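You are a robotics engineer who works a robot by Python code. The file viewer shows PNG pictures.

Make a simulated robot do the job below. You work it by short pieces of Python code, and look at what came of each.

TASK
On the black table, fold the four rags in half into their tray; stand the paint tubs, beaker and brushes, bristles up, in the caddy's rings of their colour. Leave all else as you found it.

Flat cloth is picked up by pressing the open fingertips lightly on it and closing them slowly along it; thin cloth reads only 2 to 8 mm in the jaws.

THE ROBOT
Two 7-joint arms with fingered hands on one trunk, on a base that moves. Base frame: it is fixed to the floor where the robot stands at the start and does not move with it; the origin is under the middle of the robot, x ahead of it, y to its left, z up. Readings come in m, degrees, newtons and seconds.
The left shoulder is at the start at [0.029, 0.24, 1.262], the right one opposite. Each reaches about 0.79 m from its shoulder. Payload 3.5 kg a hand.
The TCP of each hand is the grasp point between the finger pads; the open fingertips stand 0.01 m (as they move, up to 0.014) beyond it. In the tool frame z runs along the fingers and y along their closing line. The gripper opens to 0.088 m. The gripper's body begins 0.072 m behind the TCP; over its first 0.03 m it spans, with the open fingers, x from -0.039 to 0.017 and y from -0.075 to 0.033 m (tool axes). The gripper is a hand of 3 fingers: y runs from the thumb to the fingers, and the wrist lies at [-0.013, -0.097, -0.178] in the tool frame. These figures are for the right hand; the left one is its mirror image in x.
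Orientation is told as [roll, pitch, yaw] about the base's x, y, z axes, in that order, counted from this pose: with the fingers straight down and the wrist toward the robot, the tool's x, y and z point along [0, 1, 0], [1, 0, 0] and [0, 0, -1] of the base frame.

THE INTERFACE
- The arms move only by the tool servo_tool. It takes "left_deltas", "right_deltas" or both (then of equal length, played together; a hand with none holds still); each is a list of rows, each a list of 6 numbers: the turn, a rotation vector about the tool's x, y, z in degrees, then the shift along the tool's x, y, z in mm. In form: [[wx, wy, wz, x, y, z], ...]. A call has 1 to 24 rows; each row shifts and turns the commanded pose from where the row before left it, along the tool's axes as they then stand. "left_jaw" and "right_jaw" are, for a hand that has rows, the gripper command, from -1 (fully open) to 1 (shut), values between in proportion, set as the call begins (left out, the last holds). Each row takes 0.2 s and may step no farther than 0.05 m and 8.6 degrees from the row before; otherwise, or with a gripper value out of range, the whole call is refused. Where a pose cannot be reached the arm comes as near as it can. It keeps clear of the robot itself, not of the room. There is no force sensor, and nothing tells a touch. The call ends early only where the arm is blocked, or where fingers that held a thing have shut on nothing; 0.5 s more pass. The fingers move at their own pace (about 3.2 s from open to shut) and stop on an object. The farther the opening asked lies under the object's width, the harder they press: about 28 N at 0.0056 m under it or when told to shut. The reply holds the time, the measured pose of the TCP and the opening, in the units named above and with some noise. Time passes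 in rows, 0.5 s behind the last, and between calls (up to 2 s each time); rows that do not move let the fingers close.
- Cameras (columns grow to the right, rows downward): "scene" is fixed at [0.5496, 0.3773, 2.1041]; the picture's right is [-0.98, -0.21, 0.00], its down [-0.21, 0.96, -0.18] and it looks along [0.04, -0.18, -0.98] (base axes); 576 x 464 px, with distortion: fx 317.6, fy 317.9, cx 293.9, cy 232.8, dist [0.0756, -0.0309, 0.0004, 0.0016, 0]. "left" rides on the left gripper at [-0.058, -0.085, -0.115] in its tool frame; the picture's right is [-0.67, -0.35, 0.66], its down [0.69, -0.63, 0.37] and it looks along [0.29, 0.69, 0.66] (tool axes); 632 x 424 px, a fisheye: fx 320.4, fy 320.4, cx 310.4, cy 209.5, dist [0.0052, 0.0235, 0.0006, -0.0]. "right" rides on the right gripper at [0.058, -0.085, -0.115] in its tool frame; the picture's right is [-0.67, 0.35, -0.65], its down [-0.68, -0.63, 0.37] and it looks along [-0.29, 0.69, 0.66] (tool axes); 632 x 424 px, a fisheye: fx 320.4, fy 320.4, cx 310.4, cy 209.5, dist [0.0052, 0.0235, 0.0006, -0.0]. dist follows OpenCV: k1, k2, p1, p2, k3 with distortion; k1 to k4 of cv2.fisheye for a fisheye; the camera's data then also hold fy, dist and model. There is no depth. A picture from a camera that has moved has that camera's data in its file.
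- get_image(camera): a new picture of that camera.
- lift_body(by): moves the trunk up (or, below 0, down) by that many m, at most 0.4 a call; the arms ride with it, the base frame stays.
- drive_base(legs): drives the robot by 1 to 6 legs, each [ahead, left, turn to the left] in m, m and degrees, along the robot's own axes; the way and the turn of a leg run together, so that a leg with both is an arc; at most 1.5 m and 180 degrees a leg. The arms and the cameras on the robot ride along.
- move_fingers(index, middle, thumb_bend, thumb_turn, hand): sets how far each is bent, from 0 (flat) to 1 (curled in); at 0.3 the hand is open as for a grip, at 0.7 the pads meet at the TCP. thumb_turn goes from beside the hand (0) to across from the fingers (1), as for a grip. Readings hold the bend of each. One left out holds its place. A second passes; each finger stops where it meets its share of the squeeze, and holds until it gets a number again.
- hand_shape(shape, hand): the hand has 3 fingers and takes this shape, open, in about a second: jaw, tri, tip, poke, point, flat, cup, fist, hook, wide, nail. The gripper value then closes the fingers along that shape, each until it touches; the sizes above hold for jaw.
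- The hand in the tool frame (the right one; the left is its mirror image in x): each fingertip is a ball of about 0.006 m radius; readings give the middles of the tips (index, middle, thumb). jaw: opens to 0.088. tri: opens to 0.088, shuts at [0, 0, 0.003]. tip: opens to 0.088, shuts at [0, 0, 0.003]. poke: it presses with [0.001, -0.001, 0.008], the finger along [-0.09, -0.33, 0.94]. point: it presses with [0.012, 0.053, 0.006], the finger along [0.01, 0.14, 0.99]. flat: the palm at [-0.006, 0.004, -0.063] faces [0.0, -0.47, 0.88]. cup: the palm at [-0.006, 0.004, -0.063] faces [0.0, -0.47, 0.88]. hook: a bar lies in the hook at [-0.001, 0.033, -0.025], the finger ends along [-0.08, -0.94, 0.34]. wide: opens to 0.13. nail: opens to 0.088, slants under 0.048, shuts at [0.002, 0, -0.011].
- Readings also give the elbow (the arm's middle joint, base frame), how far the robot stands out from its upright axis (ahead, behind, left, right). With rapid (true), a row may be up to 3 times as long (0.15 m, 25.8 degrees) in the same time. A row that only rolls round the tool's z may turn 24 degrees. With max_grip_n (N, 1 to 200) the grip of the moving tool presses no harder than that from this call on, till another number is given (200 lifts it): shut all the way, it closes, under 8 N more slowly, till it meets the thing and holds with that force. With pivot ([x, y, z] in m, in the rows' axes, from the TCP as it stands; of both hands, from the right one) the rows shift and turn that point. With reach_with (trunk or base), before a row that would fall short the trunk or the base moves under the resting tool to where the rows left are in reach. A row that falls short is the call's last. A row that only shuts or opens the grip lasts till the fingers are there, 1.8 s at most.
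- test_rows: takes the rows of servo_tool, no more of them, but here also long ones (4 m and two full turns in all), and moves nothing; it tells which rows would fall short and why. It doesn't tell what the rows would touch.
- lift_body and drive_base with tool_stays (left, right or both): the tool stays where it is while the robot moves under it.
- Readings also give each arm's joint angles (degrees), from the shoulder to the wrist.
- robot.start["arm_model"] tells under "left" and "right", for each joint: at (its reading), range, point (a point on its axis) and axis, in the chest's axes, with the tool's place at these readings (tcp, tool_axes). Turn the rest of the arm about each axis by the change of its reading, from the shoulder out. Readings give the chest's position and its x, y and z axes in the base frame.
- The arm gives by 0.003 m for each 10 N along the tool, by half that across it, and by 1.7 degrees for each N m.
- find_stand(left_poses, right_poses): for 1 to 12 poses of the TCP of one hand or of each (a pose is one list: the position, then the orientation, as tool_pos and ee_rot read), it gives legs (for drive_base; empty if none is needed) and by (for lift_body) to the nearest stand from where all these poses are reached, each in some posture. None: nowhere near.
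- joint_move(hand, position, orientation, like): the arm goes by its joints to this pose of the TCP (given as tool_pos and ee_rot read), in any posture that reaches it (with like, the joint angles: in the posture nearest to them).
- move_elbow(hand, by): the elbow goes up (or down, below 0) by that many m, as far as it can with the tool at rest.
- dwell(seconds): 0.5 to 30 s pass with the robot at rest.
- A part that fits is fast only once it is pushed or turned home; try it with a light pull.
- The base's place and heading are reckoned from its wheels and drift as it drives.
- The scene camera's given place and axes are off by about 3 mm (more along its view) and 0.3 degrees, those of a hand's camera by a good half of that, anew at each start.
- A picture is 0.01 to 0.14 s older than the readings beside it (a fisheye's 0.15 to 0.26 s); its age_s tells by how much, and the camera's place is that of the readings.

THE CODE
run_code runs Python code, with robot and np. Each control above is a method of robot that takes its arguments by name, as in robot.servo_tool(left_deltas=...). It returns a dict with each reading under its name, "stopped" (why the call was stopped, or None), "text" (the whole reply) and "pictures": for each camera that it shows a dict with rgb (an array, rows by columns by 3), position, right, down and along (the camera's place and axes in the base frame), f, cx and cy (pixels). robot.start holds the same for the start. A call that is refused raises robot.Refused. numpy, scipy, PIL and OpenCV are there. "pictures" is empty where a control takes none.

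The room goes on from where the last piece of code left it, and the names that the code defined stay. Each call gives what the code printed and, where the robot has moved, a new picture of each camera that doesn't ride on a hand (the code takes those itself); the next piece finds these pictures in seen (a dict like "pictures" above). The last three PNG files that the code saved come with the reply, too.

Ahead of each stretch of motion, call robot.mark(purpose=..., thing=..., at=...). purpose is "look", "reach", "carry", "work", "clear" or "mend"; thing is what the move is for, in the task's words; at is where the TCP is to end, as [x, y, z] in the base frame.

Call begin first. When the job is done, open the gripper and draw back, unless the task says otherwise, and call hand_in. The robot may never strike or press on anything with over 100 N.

Request:
begin()

```text
The code runs in /workdir/runs/start0.
t: 0.0
left_tool_pos: [0.4231, 0.1934, 1.0384]
left_ee_rot: [0.1, 0.1, 0.0]
left_finger_gap: 0.0877
left_shape: jaw
left_bend: [0.3, 0.3, 0.3, 0.97]
left_fingertips: [[-0.005, 0.0491, 0.0019], [0.0093, 0.0504, 0.003], [0.0003, -0.0501, 0.0006]]
left_joint angles: [22.7, -7.6, 4.2, 129.9, 48.0, -145.0, 53.7]
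left_elbow: [0.151, 0.193, 0.989]
right_tool_pos: [0.3029, -0.4646, 1.0381]
right_ee_rot: [0.1, 0.1, 0.1]
right_finger_gap: 0.0876
right_shape: jaw
right_bend: [0.3, 0.3, 0.3, 0.97]
right_fingertips: [[0.0046, 0.0488, 0.0016], [-0.0087, 0.0495, 0.0034], [-0.0004, -0.0491, 0.0009]]
right_joint angles: [-25.1, 56.4, 35.6, 128.4, 90.3, -88.9, 35.8]
right_elbow: [-0.065, -0.497, 1.124]
trunk travel left (down, up): [-0.336, 0.118]
robot x, y, heading: [-0.0007, 0.0043, 0.2]
stands out: [0.49, 0.23, 0.3, 0.57]
chest position: [-0.0173, -0.0017, 1.2614]
chest axes: [[0.9992, 0.0001, -0.0394], [0.0, 1.0, 0.0013], [0.0394, -0.0013, 0.9992]]
at 0 s; pictures: scene
```

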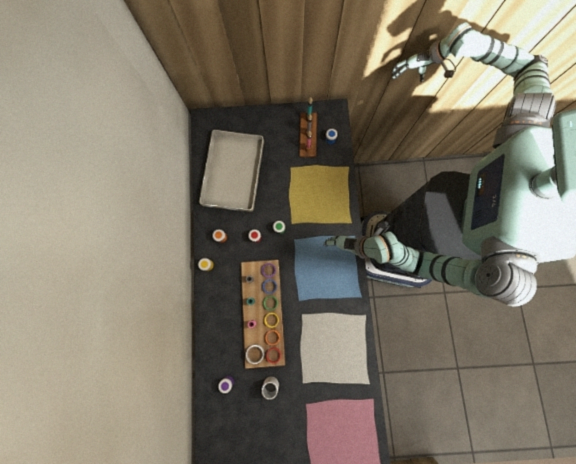

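```python
import numpy as np, cv2, json
from PIL import Image
st=robot.start
print(st.keys())
for k,v in st.items():
    if k not in('pictures','text'): print(k, v)
p=st['pictures']['scene']
print({k:v for k,v in p.items() if k!='rgb'})
im=p['rgb']
Image.fromarray(im[80:464,170:410]).resize((240*4,384*4),Image.LANCZOS).save('s0.png')
for c in ('left','right'):
    r=robot.get_image(camera=c)
    q=r['pictures'][c]
    print({k:v for k,v in q.items() if k!='rgb'})
    Image.fromarray(q['rgb']).resize((1264,848),Image.LANCZOS).save(c+'0.png')
```

```text
dict_keys(['stopped', 'text', 't', 'left_tool_pos', 'left_ee_rot', 'left_finger_gap', 'left_shape', 'left_bend', 'left_fingertips', 'left_joint angles', 'left_elbow', 'right_tool_pos', 'right_ee_rot', 'right_finger_gap', 'right_shape', 'right_bend', 'right_fingertips', 'right_joint angles', 'right_elbow', 'trunk travel left (down, up)', 'robot x, y, heading', 'stands out', 'chest position', 'chest axes', 'pictures', 'arm_model'])
stopped None
t 0.0
left_tool_pos [0.4231, 0.1934, 1.0384]
left_ee_rot [0.1, 0.1, 0.0]
left_finger_gap 0.0877
left_shape jaw
left_bend [0.3, 0.3, 0.3, 0.97]
left_fingertips [[-0.005, 0.0491, 0.0019], [0.0093, 0.0504, 0.003], [0.0003, -0.0501, 0.0006]]
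left_joint angles [22.7, -7.6, 4.2, 129.9, 48.0, -145.0, 53.7]
left_elbow [0.151, 0.193, 0.989]
right_tool_pos [0.3029, -0.4646, 1.0381]
right_ee_rot [0.1, 0.1, 0.1]
right_finger_gap 0.0876
right_shape jaw
right_bend [0.3, 0.3, 0.3, 0.97]
right_fingertips [[0.0046, 0.0488, 0.0016], [-0.0087, 0.0495, 0.0034], [-0.0004, -0.0491, 0.0009]]
right_joint angles [-25.1, 56.4, 35.6, 128.4, 90.3, -88.9, 35.8]
right_elbow [-0.065, -0.497, 1.124]
trunk travel left (down, up) [-0.336, 0.118]
robot x, y, heading [-0.0007, 0.0043, 0.2]
stands out [0.49, 0.23, 0.3, 0.57]
chest position [-0.0173, -0.0017, 1.2614]
chest axes [[0.9992, 0.0001, -0.0394], [0.0, 1.0, 0.0013], [0.0394, -0.0013, 0.9992]]
arm_model {'left': {'at': [22.68, -7.56, 4.2, 129.91, 48.0, -144.98, 53.74], 'range': [[-66.0, 170.0], [-23.0, 147.0], [-147.0, 147.0], [2.0, 144.0], [-164.0, 164.0], [-164.0, 164.0], [-172.0, 172.0]], 'point': [[0.0389, 0.1747, 0.0009], [0.0466, 0.2416, 0.0023], [0.0783, 0.2278, -0.0811], [0.1792, 0.1942, -0.2654], [0.249, 0.1961, -0.1997], [0.3442, 0.2091, -0.0306], [0.3789, 0.2091, -0.0732]], 'axis': [[0.0002, -0.9557, -0.2942], [0.9223, -0.1135, 0.3693], [-0.351, 0.1536, 0.9237], [-0.0937, -0.9873, 0.1286], [-0.4895, -0.0668, -0.8695], [-0.857, -0.5126, -0.0534], [-0.6325, 0.001, 0.7745]], 'slides': [False, False, False, False, False, False, False], 'tcp': [0.4479, 0.1962, -0.2045], 'tool_axes': [[-0.0004, 1.0, -0.0016], [0.9992, 0.0004, 0.039], [0.039, -0.0016, -0.9992]]}, 'right': {'at': [-25.11, 56.38, 35.61, 128.38, 90.29, -88.94, 35.84], 'range': [[-66.0, 170.0], [-23.0, 147.0], [-147.0, 147.0], [2.0, 144.0], [-164.0, 164.0], [-164.0, 164.0], [-172.0, 172.0]], 'point': [[0.0389, -0.1713, 0.0014], [0.0304, -0.2381, 0.0033], [0.0008, -0.3115, -0.0404], [-0.0427, -0.4951, -0.1386], [0.0485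, -0.5064, -0.111], [0.2241, -0.4746, -0.0339], [0.2589, -0.4746, -0.0765]], 'axis': [[-0.0003, -0.9549, 0.2968], [-0.9058, 0.126, 0.4045], [-0.3285, -0.8118, -0.4828], [-0.31, -0.3902, 0.867], [0.9034, 0.1634, 0.3965], [0.7098, -0.7012, -0.0669], [0.6322, 0.0006, -0.7748]], 'slides': [False, False, False, False, False, False, False], 'tcp': [0.3277, -0.4618, -0.2079], 'tool_axes': [[-0.0011, 1.0, -0.0001], [0.9993, 0.0011, 0.0387], [0.0387, -0.0001, -0.9993]]}}
{'position': array([0.5496, 0.3773, 2.1041]), 'right': array([-0.9775, -0.2109,  0.    ]), 'down': array([-0.2075,  0.9614, -0.1805]), 'along': array([ 0.0381, -0.1764, -0.9836]), 'f': 317.6, 'cx': 293.9, 'cy': 232.8, 'fy': 317.9, 'dist': array([ 0.0756, -0.0309,  0.0004,  0.0016,  0.    ]), 'model': 'radial', 'age_s': 0.07}
{'position': array([0.3387, 0.1357, 1.1535]), 'right': array([-0.3502, -0.6683, -0.6563]), 'down': array([-0.6298,  0.6866, -0.3632]), 'along': array([ 0.6933,  0.2862, -0.6614]), 'f': 320.4, 'cx': 310.4, 'cy': 209.5, 'fy': 320.4, 'dist': array([ 0.0052,  0.0235,  0.0006, -0.    ]), 'model': 'fisheye', 'age_s': 0.173}
{'position': array([ 0.2187, -0.4072,  1.154 ]), 'right': array([ 0.3504, -0.6721,  0.6523]), 'down': array([-0.6302, -0.6844, -0.3667]), 'along': array([ 0.6929, -0.2827, -0.6633]), 'f': 320.4, 'cx': 310.4, 'cy': 209.5, 'fy': 320.4, 'dist': array([ 0.0052,  0.0235,  0.0006, -0.    ]), 'model': 'fisheye', 'age_s': 0.176}
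at 0 s; pictures: s0.png, left0.png, right0.png
```

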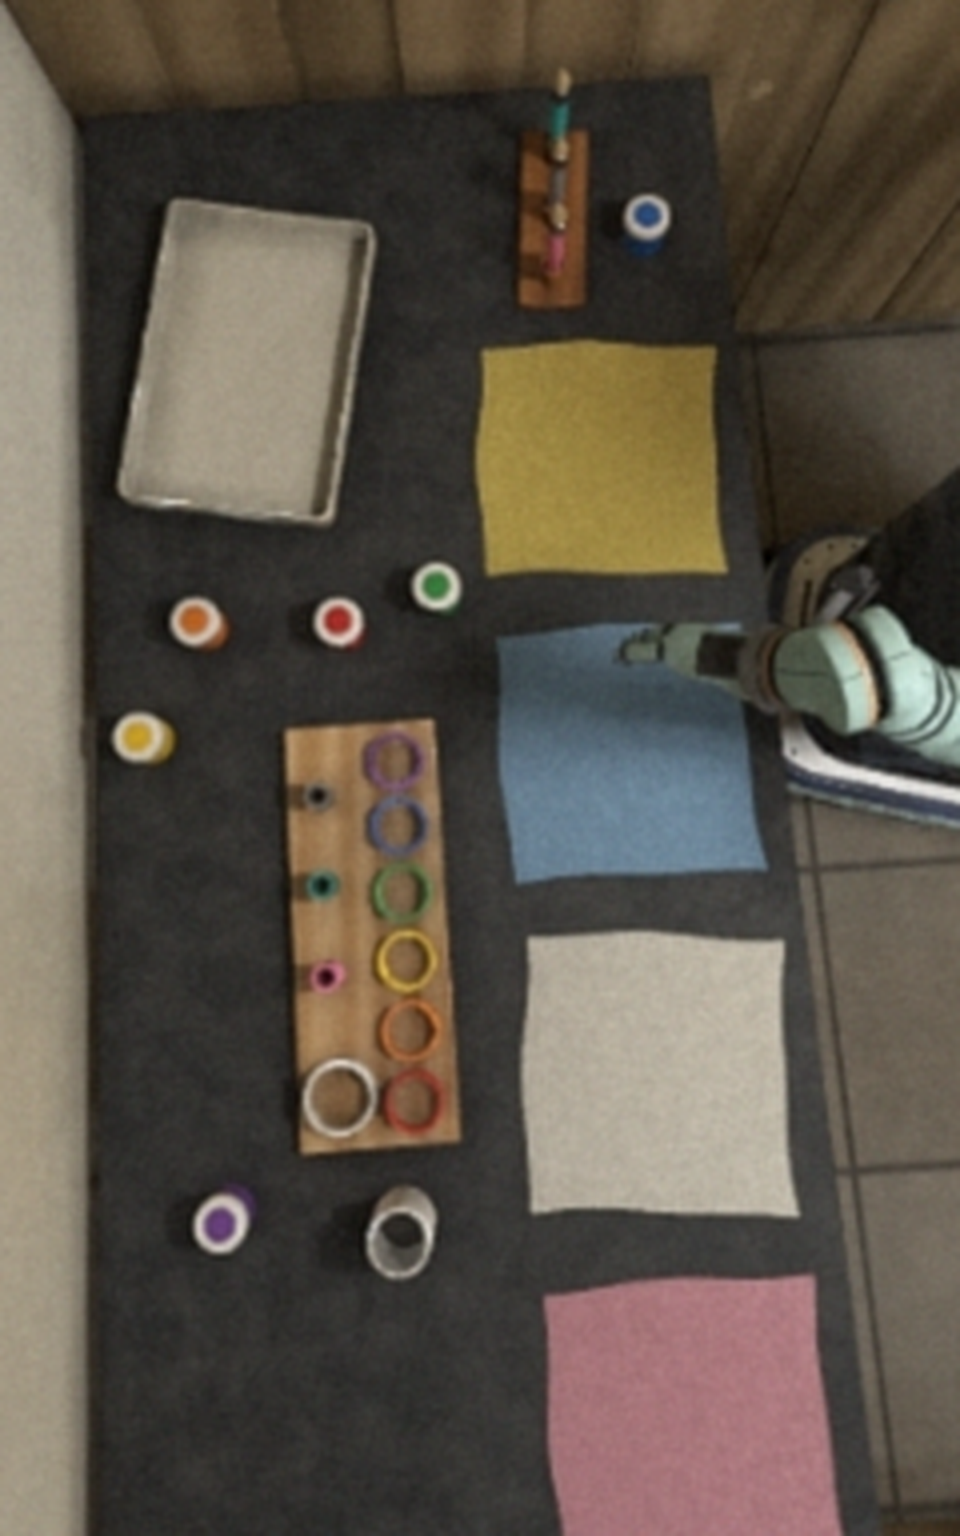

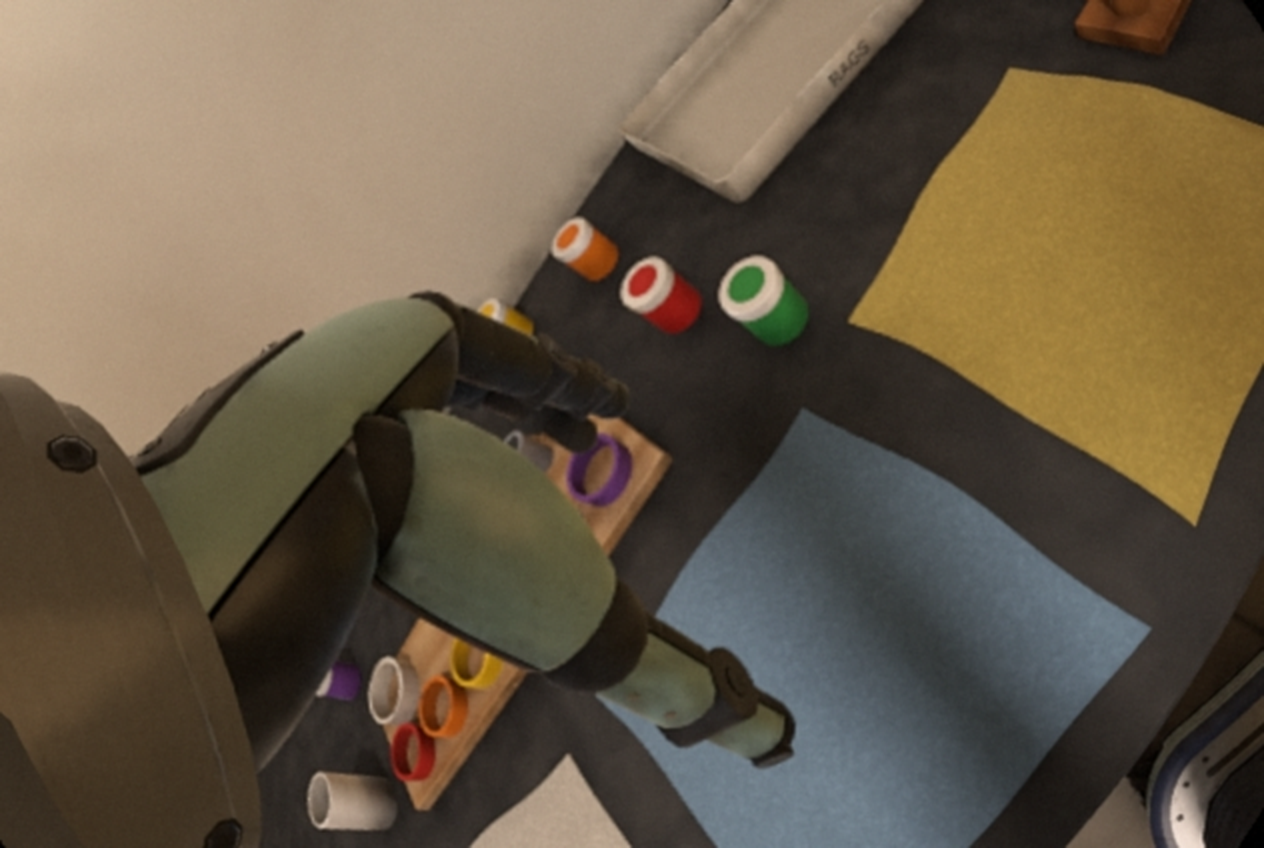

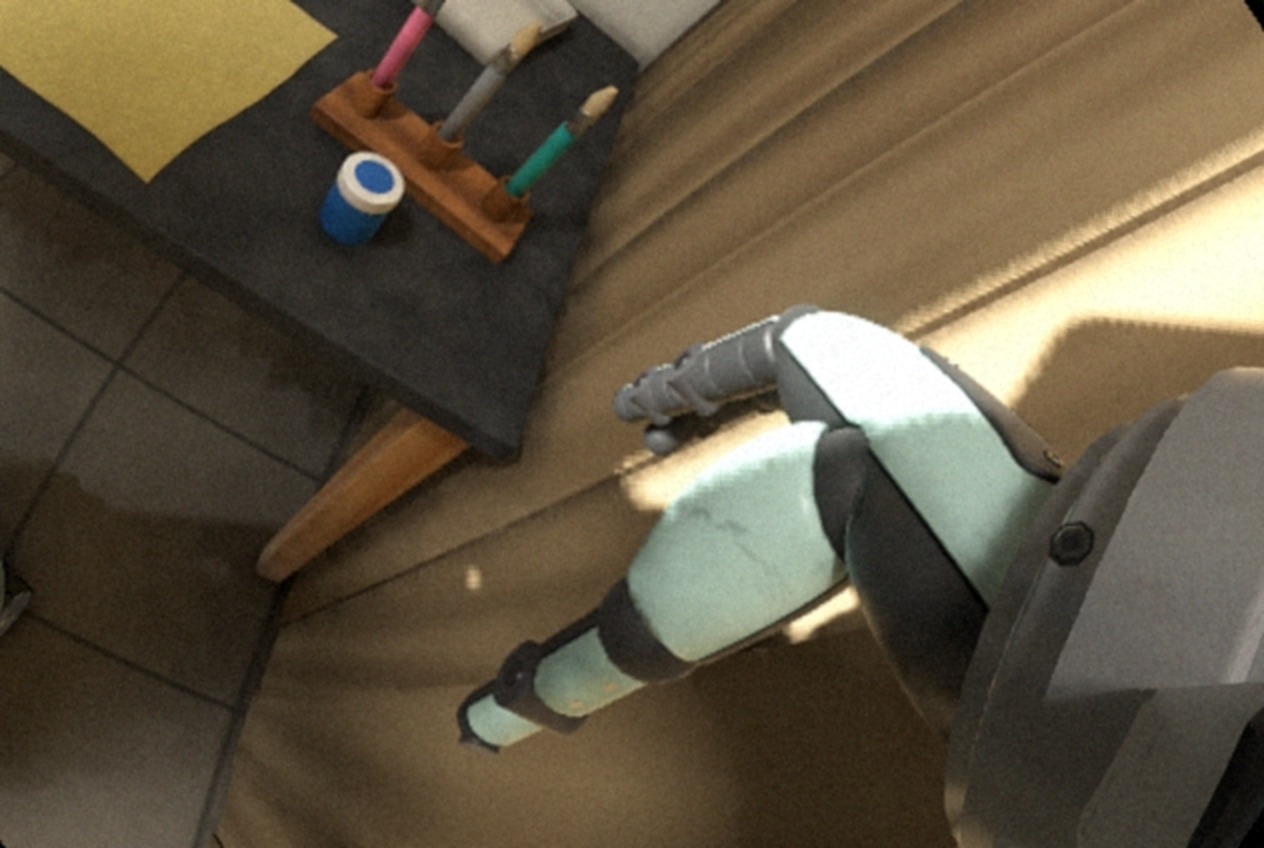

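```python
from scipy.spatial.transform import Rotation as Rot
def camR(p): return np.array([p['right'],p['down'],p['along']]).T
def KK(p): return np.array([[p['f'],0,p['cx']],[0,p.get('fy',p['f']),p['cy']],[0,0,1.]])
def ray(p,uv):
    uv=np.array(uv,float).reshape(-1,1,2)
    if p['model']=='fisheye':
        x=(uv[:,0,0]-p['cx'])/p['f']; y=(uv[:,0,1]-p['cy'])/p['fy']
        td=np.hypot(x,y); th=td.copy(); k=p['dist']
        for i in range(20):
            th=td/(1+k[0]*th**2+k[1]*th**4+k[2]*th**6+k[3]*th**8)
        s=np.sin(th)/np.maximum(td,1e-9)
        d=np.c_[x*s,y*s,np.cos(th)]
    else:
        n=cv2.undistortPoints(uv,KK(p),np.array(p['dist'],float)).reshape(-1,2)
        d=np.c_[n,np.ones(len(n))]
    d=d@camR(p).T
    return d/np.linalg.norm(d,axis=1,keepdims=True)
def onz(p,uv,z):
    d=ray(p,uv); o=np.array(p['position'])
    t=(z-o[2])/d[:,2]
    r=o+d*t[:,None]
    return r[0] if np.ndim(uv)==1 else r
def proj(p,P):
    one=np.ndim(P)==1
    P=np.array(P,float).reshape(-1,3); c=(P-p['position'])@camR(p)
    if p['model']=='fisheye':
        r=np.hypot(c[:,0],c[:,1]); th=np.arctan2(r,c[:,2]); k=p['dist']
        td=th*(1+k[0]*th**2+k[1]*th**4+k[2]*th**6+k[3]*th**8)
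        s=td/np.maximum(r,1e-9)
        o=np.c_[p['f']*c[:,0]*s+p['cx'],p['fy']*c[:,1]*s+p['cy']]
    else:
        o=cv2.projectPoints(c,np.zeros(3),np.zeros(3),KK(p),np.array(p['dist'],float))[0].reshape(-1,2)
    return o[0] if one else o
def tri(obs):
    A=np.zeros((3,3));b=np.zeros(3);L=[]
    for p,uv in obs:
        d=ray(p,uv)[0];o=np.array(p['position']);M=np.eye(3)-np.outer(d,d);A+=M;b+=M@o;L.append((M,o))
    X=np.linalg.solve(A,b)
    return X,[float(np.linalg.norm(M@(X-o))) for M,o in L]
def snap(cam,n=1):
    ims=[]
    for i in range(n):
        q=robot.get_image(camera=cam)['pictures'][cam]; ims.append(q['rgb'].astype(np.float32))
    q=dict(q); q['rgb']=np.clip(np.mean(ims,0)+.5,0,255).astype(np.uint8); return q
def crop(p,box,s,name,grid=10,marks=None,gain=1.0):
    x0,y0,x1,y1=box
    im=p['rgb'][y0:y1,x0:x1]
    im=cv2.resize(im,None,fx=s,fy=s,interpolation=cv2.INTER_CUBIC)
    if gain!=1: im=np.clip(255*(im/255.)**(1/gain),0,255).astype(np.uint8)
    im=np.ascontiguousarray(im)
    if grid:
        for x in range((x0//grid+1)*grid,x1,grid):
            X=int((x-x0+.5)*s); cv2.line(im,(X,0),(X,8),(255,255,0),1)
            if x%(2*grid)==0: cv2.putText(im,str(x),(X-12,20),0,.4,(255,255,0),1)
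        for y in range((y0//grid+1)*grid,y1,grid):
            Y=int((y-y0+.5)*s); cv2.line(im,(0,Y),(8,Y),(255,255,0),1)
            if y%(2*grid)==0: cv2.putText(im,str(y),(10,Y+4),0,.4,(255,255,0),1)
    if marks is not None:
        for u,v in np.array(marks).reshape(-1,2):
            cv2.circle(im,(int((u-x0+.5)*s),int((v-y0+.5)*s)),2,(0,255,255),-1)
    if name: Image.fromarray(im).save(name)
    return im
S0=snap('scene',8);L0=snap('left',6);R0=snap('right',6)
f4=lambda x,y:((x+.5)/4-.5+170,(y+.5)/4-.5+80)
f2=lambda x,y:((x+.5)/2-.5,(y+.5)/2-.5)
np.set_printoptions(precision=4,suppress=True)
print(tri([(S0,f4(486,575)),(L0,f2(849,321))]))
print(tri([(S0,f4(727,572)),(L0,f2(1196,525))]))
print(tri([(S0,f4(498,638)),(L0,f2(804,408))]))
print(tri([(S0,f4(483,349)),(L0,f2(1008,68)),(R0,f2(337,37))]))
print(tri([(S0,f4(717,346)),(R0,f2(147,182))]))
print(tri([(S0,f4(528,937)),(L0,f2(568,754))]))
print('tubs')
print(tri([(S0,f4(436,585)),(L0,f2(746,283))]))
print(tri([(S0,f4(338,620)),(L0,f2(643,280))]))
print(tri([(S0,f4(194,621)),(L0,f2(568,236))]))
print(tri([(S0,f4(647,214)),(R0,f2(374,176))]))
print('tips')
print(tri([(S0,f4(563,71)),(R0,f2(614,90))]))
crop(S0,(190,85,370,290),6,'a.png',gain=1.3);crop(S0,(190,250,390,464),6,'b.png',gain=1.3)
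crop(R0,(130,0,330,150),6,'c.png',gain=1.4)
```

```text
(array([0.6204, 0.1047, 0.7936]), [0.0006050637180075849, 0.0006050637180076138])
(array([0.3694, 0.0412, 0.7652]), [0.000425040545710744, 0.0004250405457107135])
(array([0.5937, 0.1686, 0.7949]), [4.6485395712785395e-05, 4.6485395712807e-05])
(array([ 0.6736, -0.136 ,  0.8011]), [0.0025331484580676, 0.0020427374486747603, 0.0021751838338413113])
(array([ 0.4293, -0.1909,  0.8017]), [0.0011083697862554133, 0.0011083697862553903])
(array([0.4992, 0.4576, 0.8005]), [0.002467705008698864, 0.002467705008698925])
tubs
(array([0.6646, 0.1369, 0.848 ]), [0.0003404125638409429, 0.00034041256384087634])
(array([0.7528, 0.1925, 0.8486]), [0.000602366409987012, 0.0006023664099869607])
(array([0.8931, 0.223 , 0.8493]), [0.00139574715174724, 0.0013957471517472885])
(array([ 0.5324, -0.2963,  0.8507]), [0.002534337176831728, 0.0025343371768320484])
tips
(array([ 0.6439, -0.3633,  0.9655]), [0.0015504701056778581, 0.0015504701056776604])
at 0 s; pictures: a.png, b.png, c.png
```

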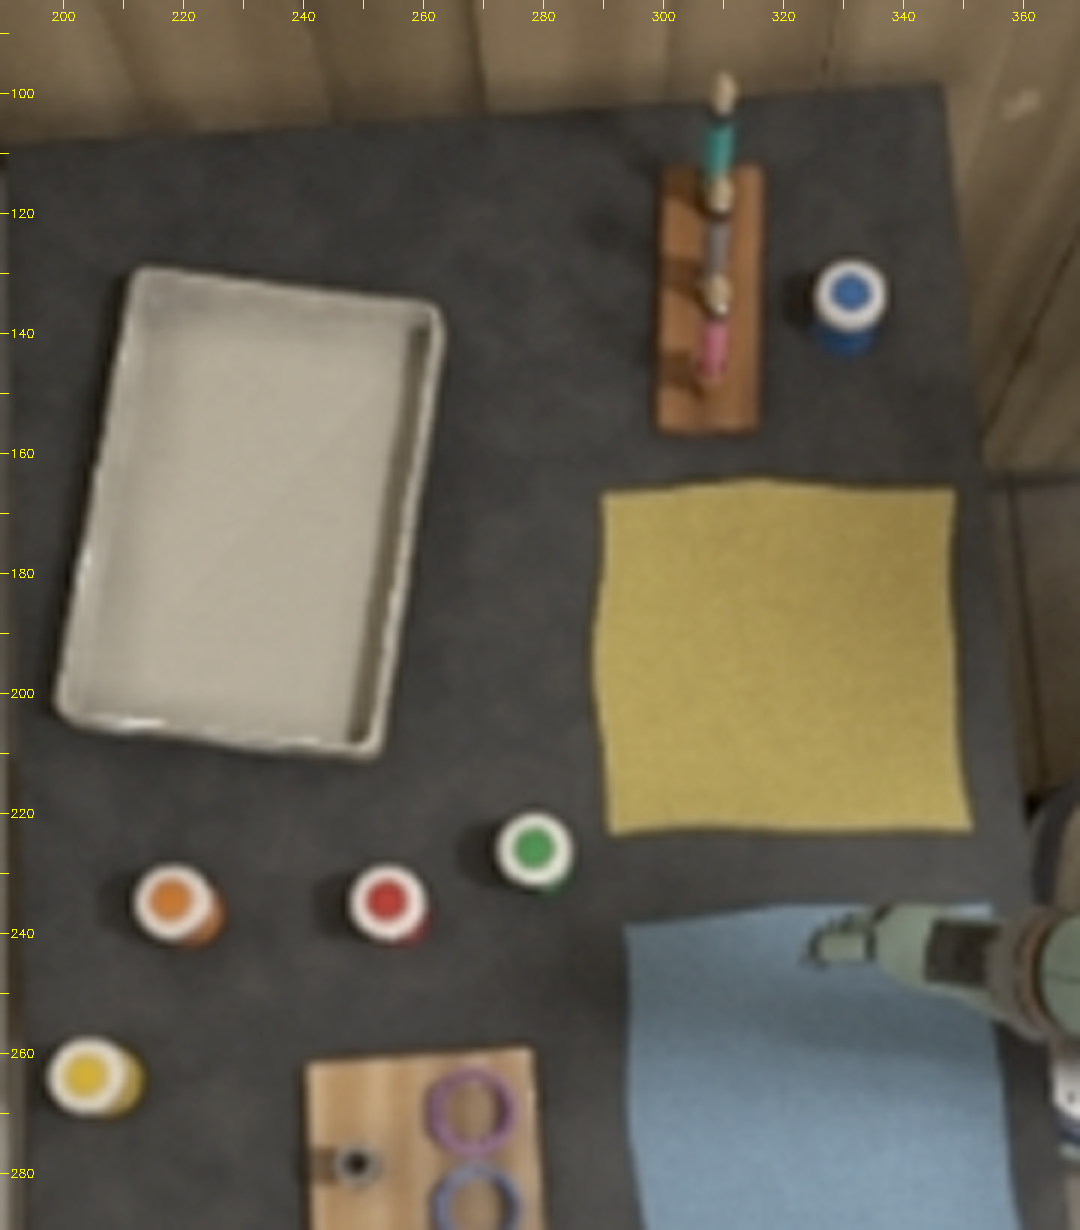

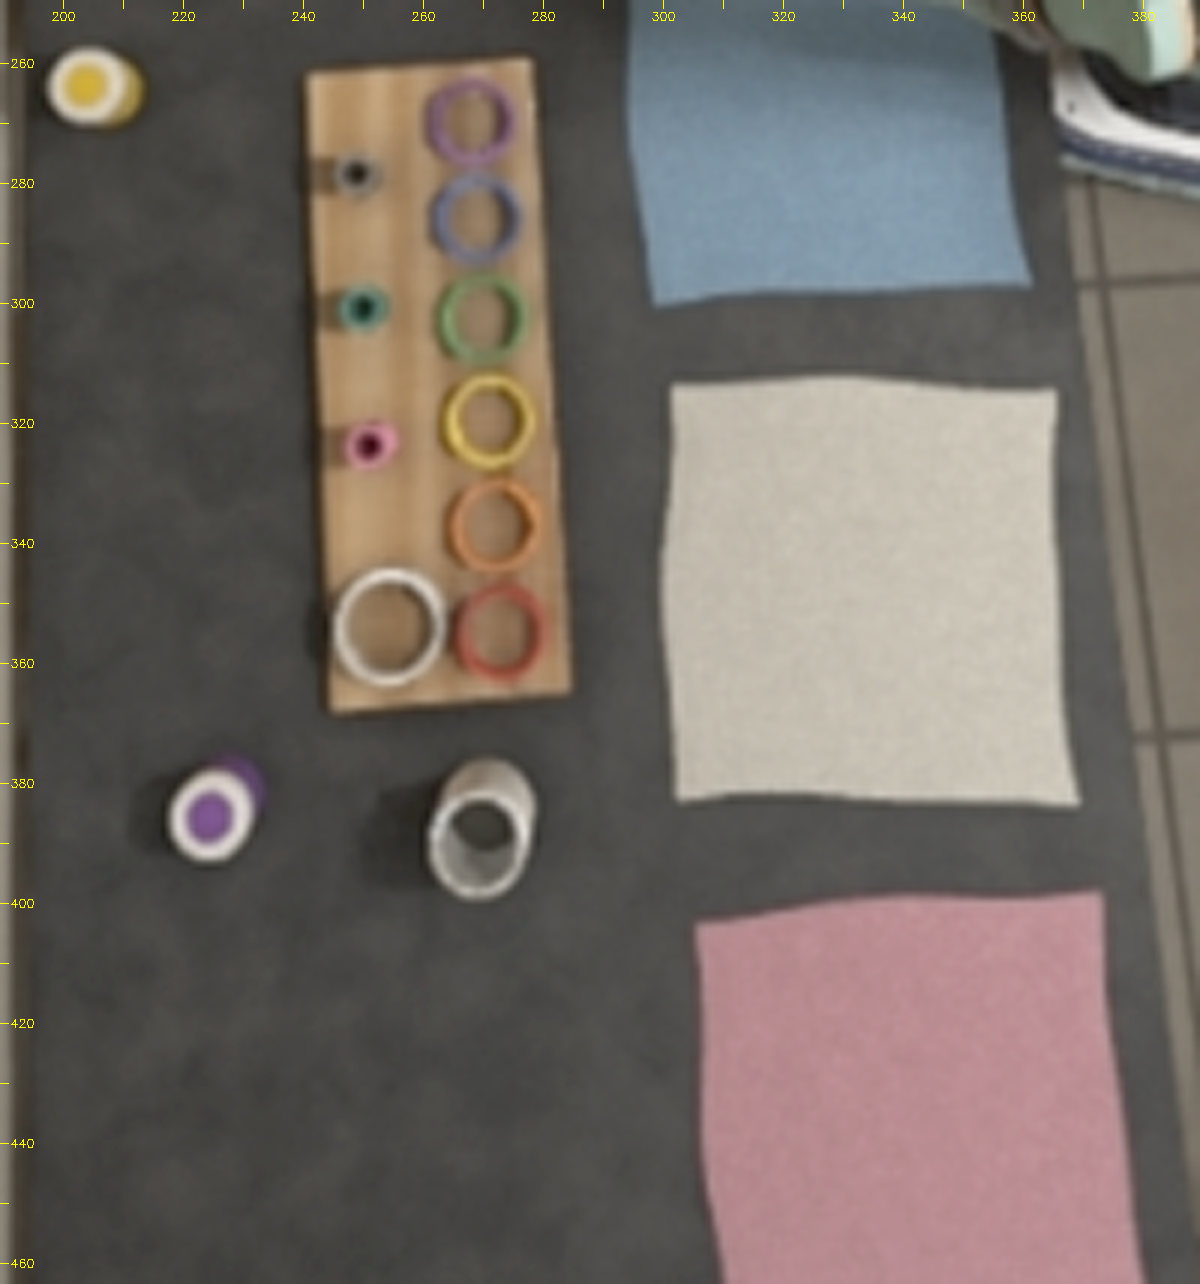

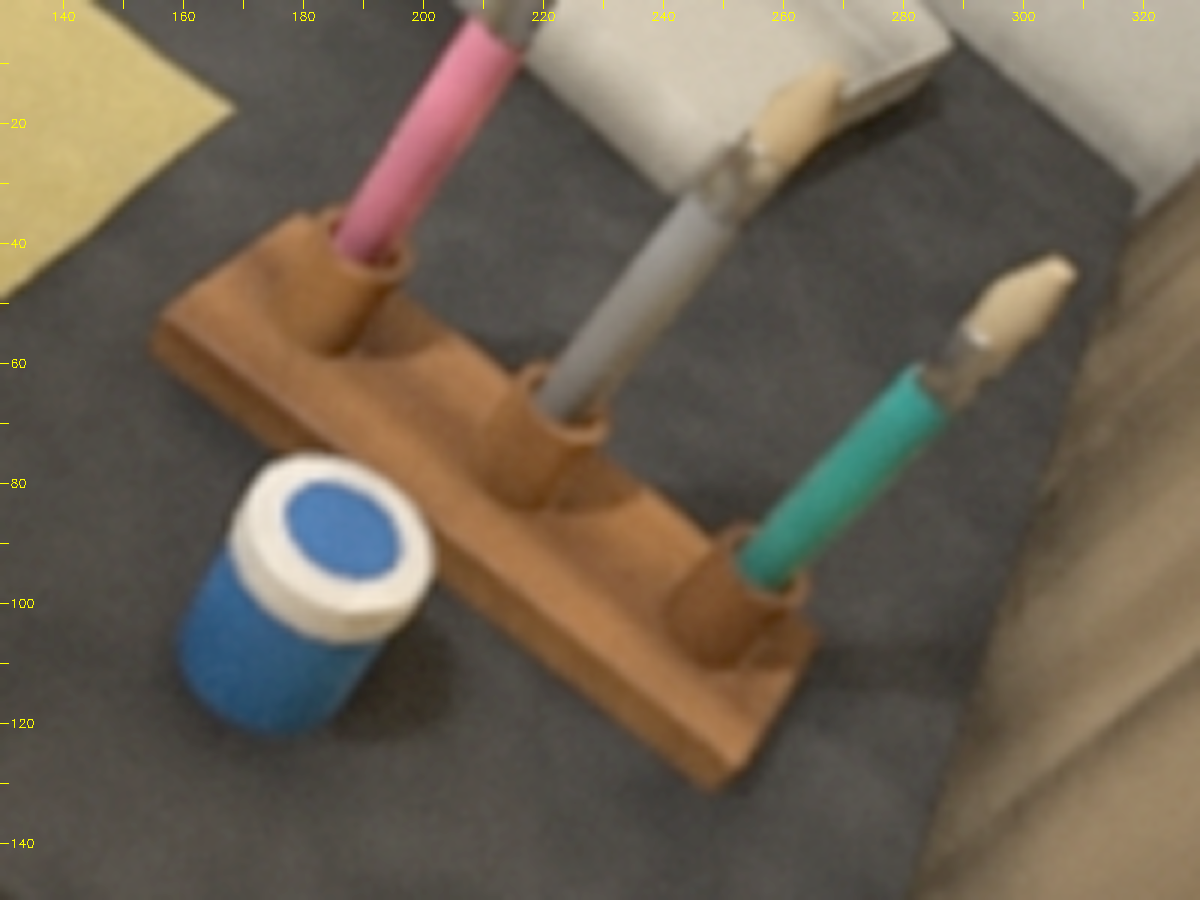

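```python
ZT=0.793
fa=lambda x,y:((x+.5)/6-.5+190,(y+.5)/6-.5+85)
fb=lambda x,y:((x+.5)/6-.5+190,(y+.5)/6-.5+250)
def ortho(p,z,box,res=0.001,name=None,gain=1.3,grid=0.05,marks=None):
    # view from the robot: up=+x, left=+y
    x0,x1,y0,y1=box
    xs=np.arange(x1,x0,-res); ys=np.arange(y1,y0,-res)
    X,Y=np.meshgrid(xs,ys,indexing='ij')
    P=np.c_[X.ravel(),Y.ravel(),np.full(X.size,z)]
    uv=proj(p,P).astype(np.float32).reshape(X.shape+(2,))
    im=cv2.remap(p['rgb'],uv[...,0],uv[...,1],cv2.INTER_CUBIC)
    if name is None: return im
    im=np.ascontiguousarray(np.clip(255*(im/255.)**(1/gain),0,255).astype(np.uint8))
    if grid:
        ov=im.copy()
        for x in np.arange(np.ceil(x0/grid)*grid,x1,grid):
            r=int(round((x1-x)/res)); cv2.line(ov,(0,r),(im.shape[1],r),(255,255,0),1); cv2.putText(im,'%.2f'%x,(2,r-2),0,.4,(255,255,0),1);cv2.putText(ov,'%.2f'%x,(2,r-2),0,.4,(255,255,0),1)
        for y in np.arange(np.ceil(y0/grid)*grid,y1,grid):
            c=int(round((y1-y)/res)); cv2.line(ov,(c,0),(c,im.shape[0]),(255,255,0),1); cv2.putText(im,'%.2f'%y,(c+2,12),0,.4,(255,255,0),1);cv2.putText(ov,'%.2f'%y,(c+2,12),0,.4,(255,255,0),1)
        im=cv2.addWeighted(im,.7,ov,.3,0)
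    if marks is not None:
        for m in marks: cv2.circle(im,(int(round((y1-m[1])/res)),int(round((x1-m[0])/res))),3,(0,255,255),-1)
    Image.fromarray(im).save(name); return im
ortho(S0,ZT,(0.05,1.15,-0.5,1.2),0.0011,'a.png',grid=0.1)
print('yellow',onz(S0,[fa(601,493),fa(956,488),fa(973,830),fa(610,834)],ZT))
print('blue',onz(S0,[fa(625,926),fa(990,905),fb(1034,287),fb(654,307)],ZT))
print('white',onz(S0,[fb(671,384),fb(1058,390),fb(1080,805),fb(677,801)],ZT))
print('pink',onz(S0,[fb(695,924),fb(1103,890)],ZT))
print('tray',onz(S0,[fa(135,265),fa(445,305),fa(380,760),fa(53,717)],ZT+.035))
print('table',onz(S0,[fa(945,83),fa(0,145),fb(1200,1080),fb(1060,200)],ZT))
print('caddy',onz(S0,[fb(305,72),fb(533,58),fb(572,692),fb(329,713)],ZT+.012))
print('rings',onz(S0,[fb(470,122),fb(476,219),fb(482,319),fb(488,420),fb(494,525),fb(501,632),fb(390,627)],ZT+.03))
print('srings',onz(S0,[fb(357,173),fb(363,308),fb(369,446)],ZT+.045))
print('tubs',onz(S0,[fa(851,292),fa(534,848),fa(387,901),fa(171,901),fa(86,1076),fb(209,817)],0.849))
print('beaker',onz(S0,[fb(480,846)],ZT+.085))
```

```text
yellow [[ 0.6797 -0.1393  0.793 ]
 [ 0.4294 -0.1964  0.793 ]
 [ 0.3714  0.0495  0.793 ]
 [ 0.6197  0.1059  0.793 ]]
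blue [[0.5955 0.1677 0.793 ]
 [0.3504 0.0996 0.793 ]
 [0.2777 0.3423 0.793 ]
 [0.5235 0.4097 0.793 ]]
white [[0.5021 0.4559 0.793 ]
 [0.2513 0.4044 0.793 ]
 [0.1976 0.6501 0.793 ]
 [0.4465 0.7035 0.793 ]]
pink [[0.4213 0.7697 0.793 ]
 [0.1762 0.6949 0.793 ]]
tray [[ 1.0388 -0.2213  0.828 ]
 [ 0.8156 -0.2397  0.828 ]
 [ 0.7837  0.0958  0.828 ]
 [ 1.01    0.1139  0.828 ]]
table [[ 0.4969 -0.506   0.793 ]
 [ 1.1724 -0.3075  0.793 ]
 [ 0.1028  0.7857  0.793 ]
 [ 0.2703  0.282   0.793 ]]
caddy [[0.7882 0.307  0.805 ]
 [0.6387 0.2652 0.805 ]
 [0.5256 0.6527 0.805 ]
 [0.6739 0.6968 0.805 ]]
rings [[0.6692 0.3173 0.823 ]
 [0.6509 0.3784 0.823 ]
 [0.6325 0.4401 0.823 ]
 [0.6144 0.501  0.823 ]
 [0.5962 0.5628 0.823 ]
 [0.5774 0.6241 0.823 ]
 [0.6467 0.6358 0.823 ]]
srings [[0.7328 0.3658 0.838 ]
 [0.7084 0.4487 0.838 ]
 [0.6842 0.5308 0.838 ]]
tubs [[ 0.5336 -0.299   0.849 ]
 [ 0.6646  0.1377  0.849 ]
 [ 0.7526  0.1936  0.849 ]
 [ 0.8931  0.2239  0.849 ]
 [ 0.9175  0.3479  0.849 ]
 [ 0.7264  0.757   0.849 ]]
beaker [[0.562  0.7306 0.878 ]]
at 0 s; pictures: a.png
```

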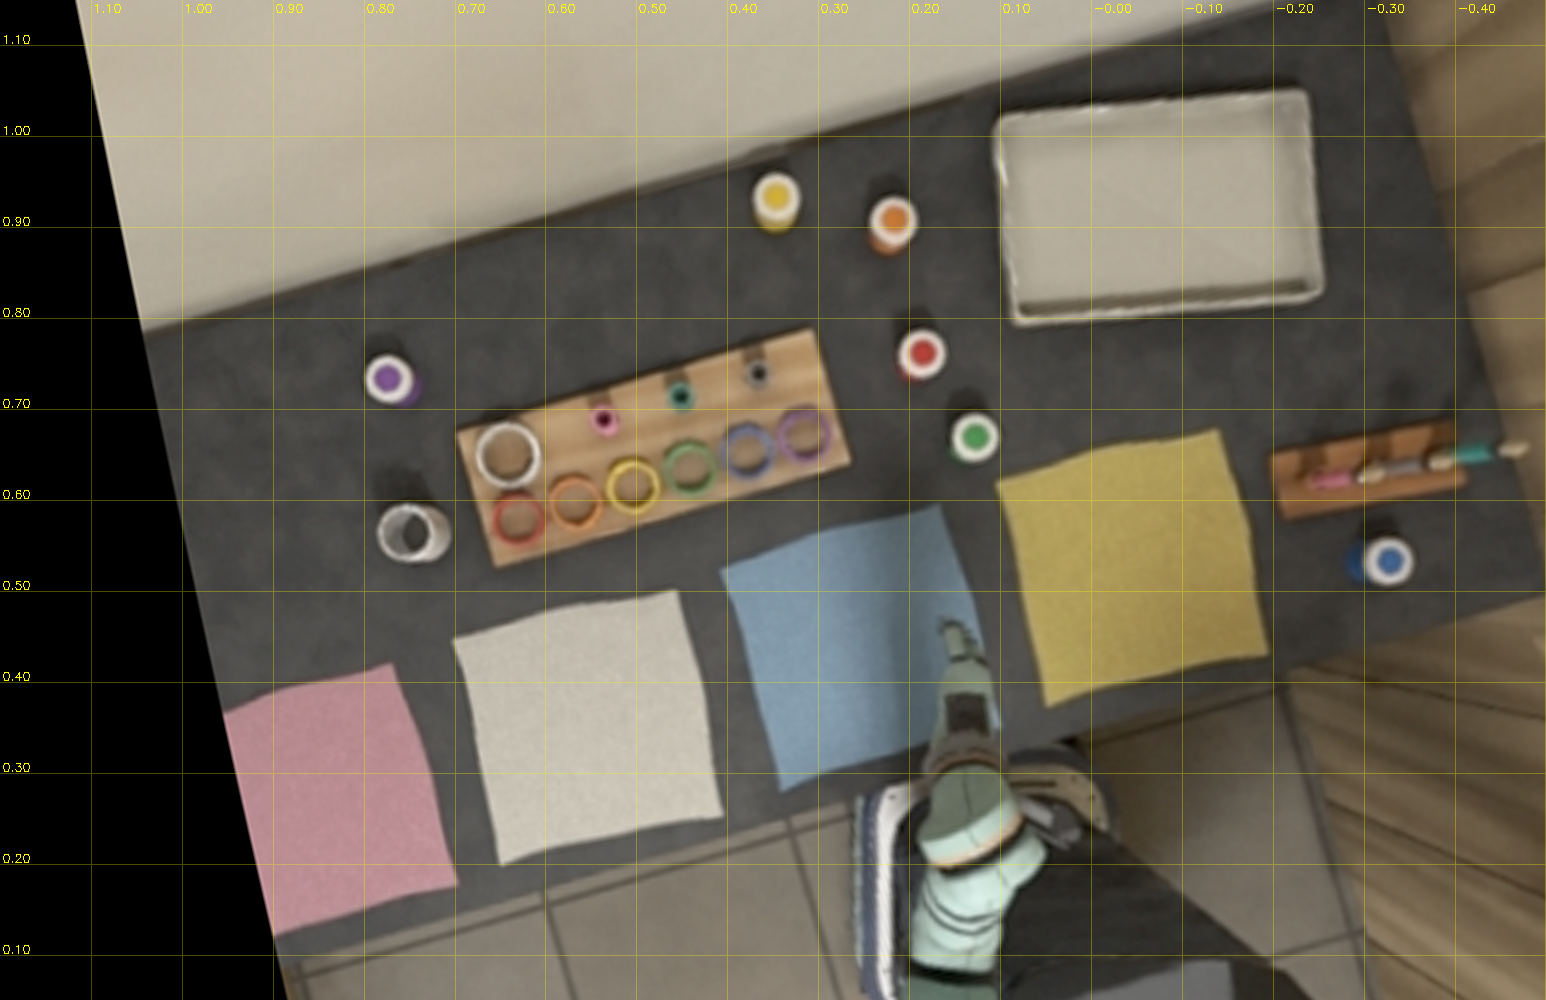

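```python
crop(S0,(340,0,576,464),3,'a.png',gain=1.5,grid=20)
TH=np.radians(16.9)
U=np.array([np.cos(TH),np.sin(TH),0]);V=np.array([-np.sin(TH),np.cos(TH),0]);Z=np.array([0,0,1.])
uv=lambda P:np.array([np.dot(P[:2],U[:2]),np.dot(P[:2],V[:2])])
for pit in (0,-15,-30,-45):
    r=robot.find_stand(left_poses=[[0.90,0.045,0.82,0,pit,5]],right_poses=[[0.92,-0.17,0.82,0,pit,5]])
    print(pit,r['text'] if isinstance(r,dict) else r)
r=robot.find_stand(left_poses=[[0.50,0.055,0.80,0,0,13]],right_poses=[[0.55,-0.145,0.80,0,0,13]]);print(r)
print(robot.test_rows(left_deltas=[[0,0,0,0,400,200]])['text'])
print('wall floor',[uv(onz(S0,p,0)) for p in [(357,163),(420,158),(470,154)]])
print('bottom thing',[uv(onz(S0,p,0)) for p in [(470,462),(500,458),(570,463)]])
help(robot)
```

```text
0 legs: [[0.3, -0.15, 0.0], [0.0, 0.0, 15.0]]
by: -0.2
-15 legs: [[0.3, -0.15, 0.0]]
by: -0.2
-30 legs: [[0.225, 0.0, 0.0]]
by: -0.2
-45 legs: [[0.15, -0.075, 0.0]]
by: -0.3
{'stopped': None, 'text': 'legs: []\nby: -0.1', 'legs': [], 'by': -0.1, 'pictures': {}}
left hand would fall short: row 1 (row 1: the arm is stretched; short by 0.143 m and 0.0 degrees; the last pose is in reach with the trunk moved by -0.25 m; with reach_with the robot looks for a place from which the rows are in reach)
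left fingertips at the last pose, as now bent (base frame): [[0.871, 0.19, 0.837], [0.872, 0.204, 0.836], [0.772, 0.195, 0.838]]
wall floor [array([ 0.1252, -0.6398]), array([-0.3095, -0.6364]), array([-0.648, -0.633])]
bottom thing [array([-0.2909,  1.2299]), array([-0.4639,  1.2206]), array([-0.8511,  1.2727])]
Help on Robot in module __main__ object:

class Robot(builtins.object)
 |  Methods defined here:
 |
 |  __getattr__(self, name)
 |
 |  __init__(self)
 |      Initialize self.  See help(type(self)) for accurate signature.
 |
 |  ----------------------------------------------------------------------
 |  Data descriptors defined here:
 |
 |  __dict__
 |      dictionary for instance variables
 |
 |  __weakref__
 |      list of weak references to the object
 |
 |  ----------------------------------------------------------------------
 |  Data and other attributes defined here:
 |
 |  Refused = <class '__main__.Refused'>
at 0 s; pictures: scene, a.png
```

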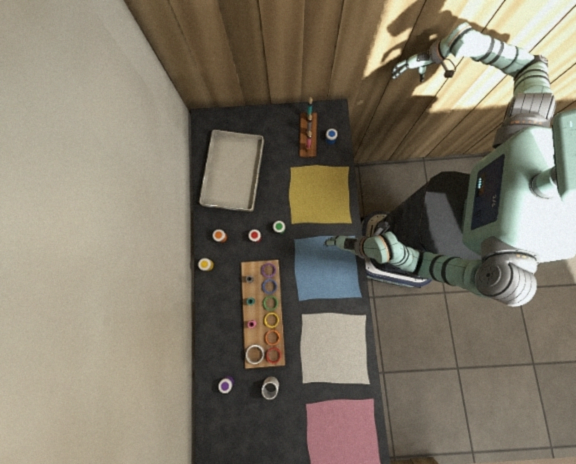

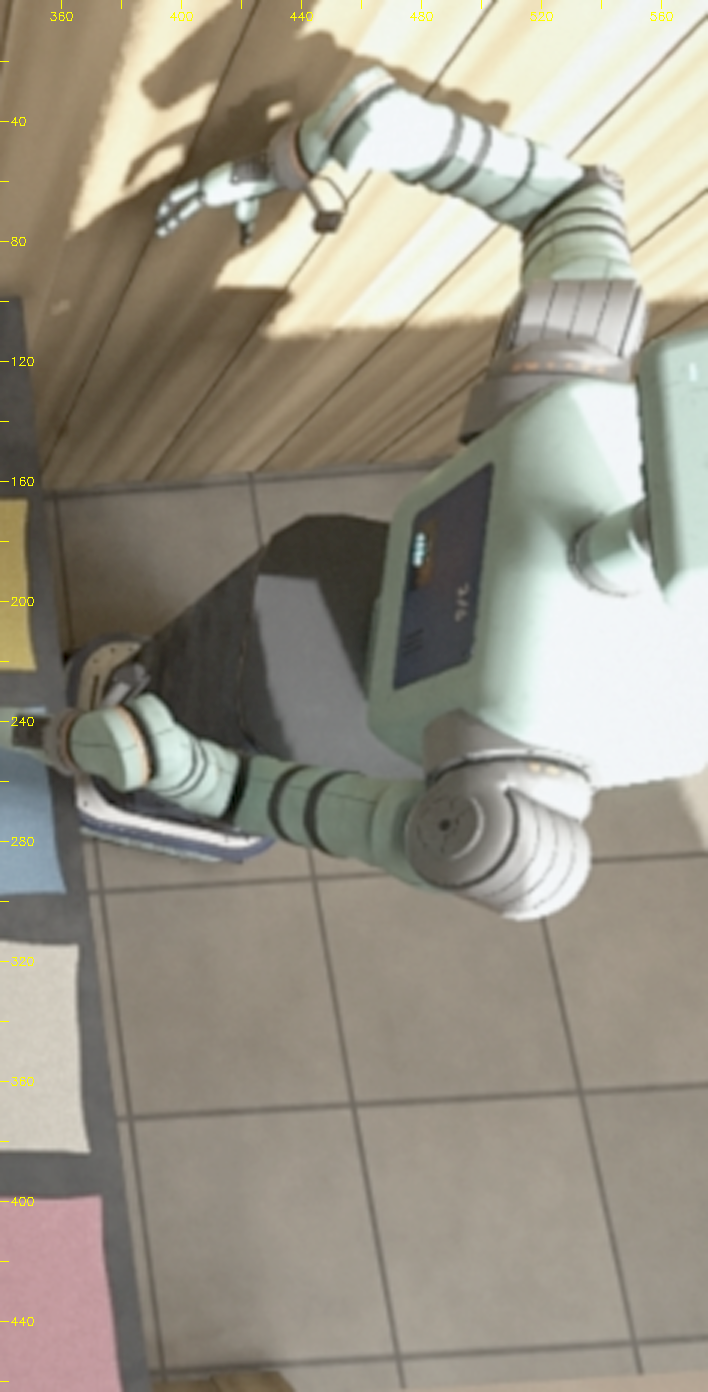

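```python
im=crop(S0,(330,130,576,330),6,None,gain=1.8,grid=20)
def draw(im,p,box,s,P,col):
    q=proj(p,P); q=((q-np.array(box[:2])+.5)*s).astype(np.int32)
    cv2.polylines(im,[q],False,col,1)
for z,col in ((0.0,(255,0,0)),(0.3,(0,255,0)),(0.6,(0,255,255)),(0.8,(255,255,0)),(1.0,(255,0,255))):
    P=np.array([[.15,.15,z],[.15,-.15,z],[-.15,-.15,z],[-.15,.15,z],[.15,.15,z]])
    draw(im,S0,(330,130),6,P,col)
Image.fromarray(im).save('a.png')
crop(L0,(480,230,632,424),5,'b.png',gain=2.0)
print([onz(L0,(578,405),z) for z in (0.05,.1,.2,.3)])
print([onz(S0,(366,262),z) for z in (0.05,.1,.2,.3)])
```

```text
[array([0.1365, 0.1806, 0.05  ]), array([0.1456, 0.1786, 0.1   ]), array([0.1639, 0.1745, 0.2   ]), array([0.1823, 0.1704, 0.3   ])]
[array([0.1357, 0.0976, 0.05  ]), array([0.1458, 0.1044, 0.1   ]), array([0.1659, 0.118 , 0.2   ]), array([0.1861, 0.1316, 0.3   ])]
at 0 s; pictures: a.png, b.png
```

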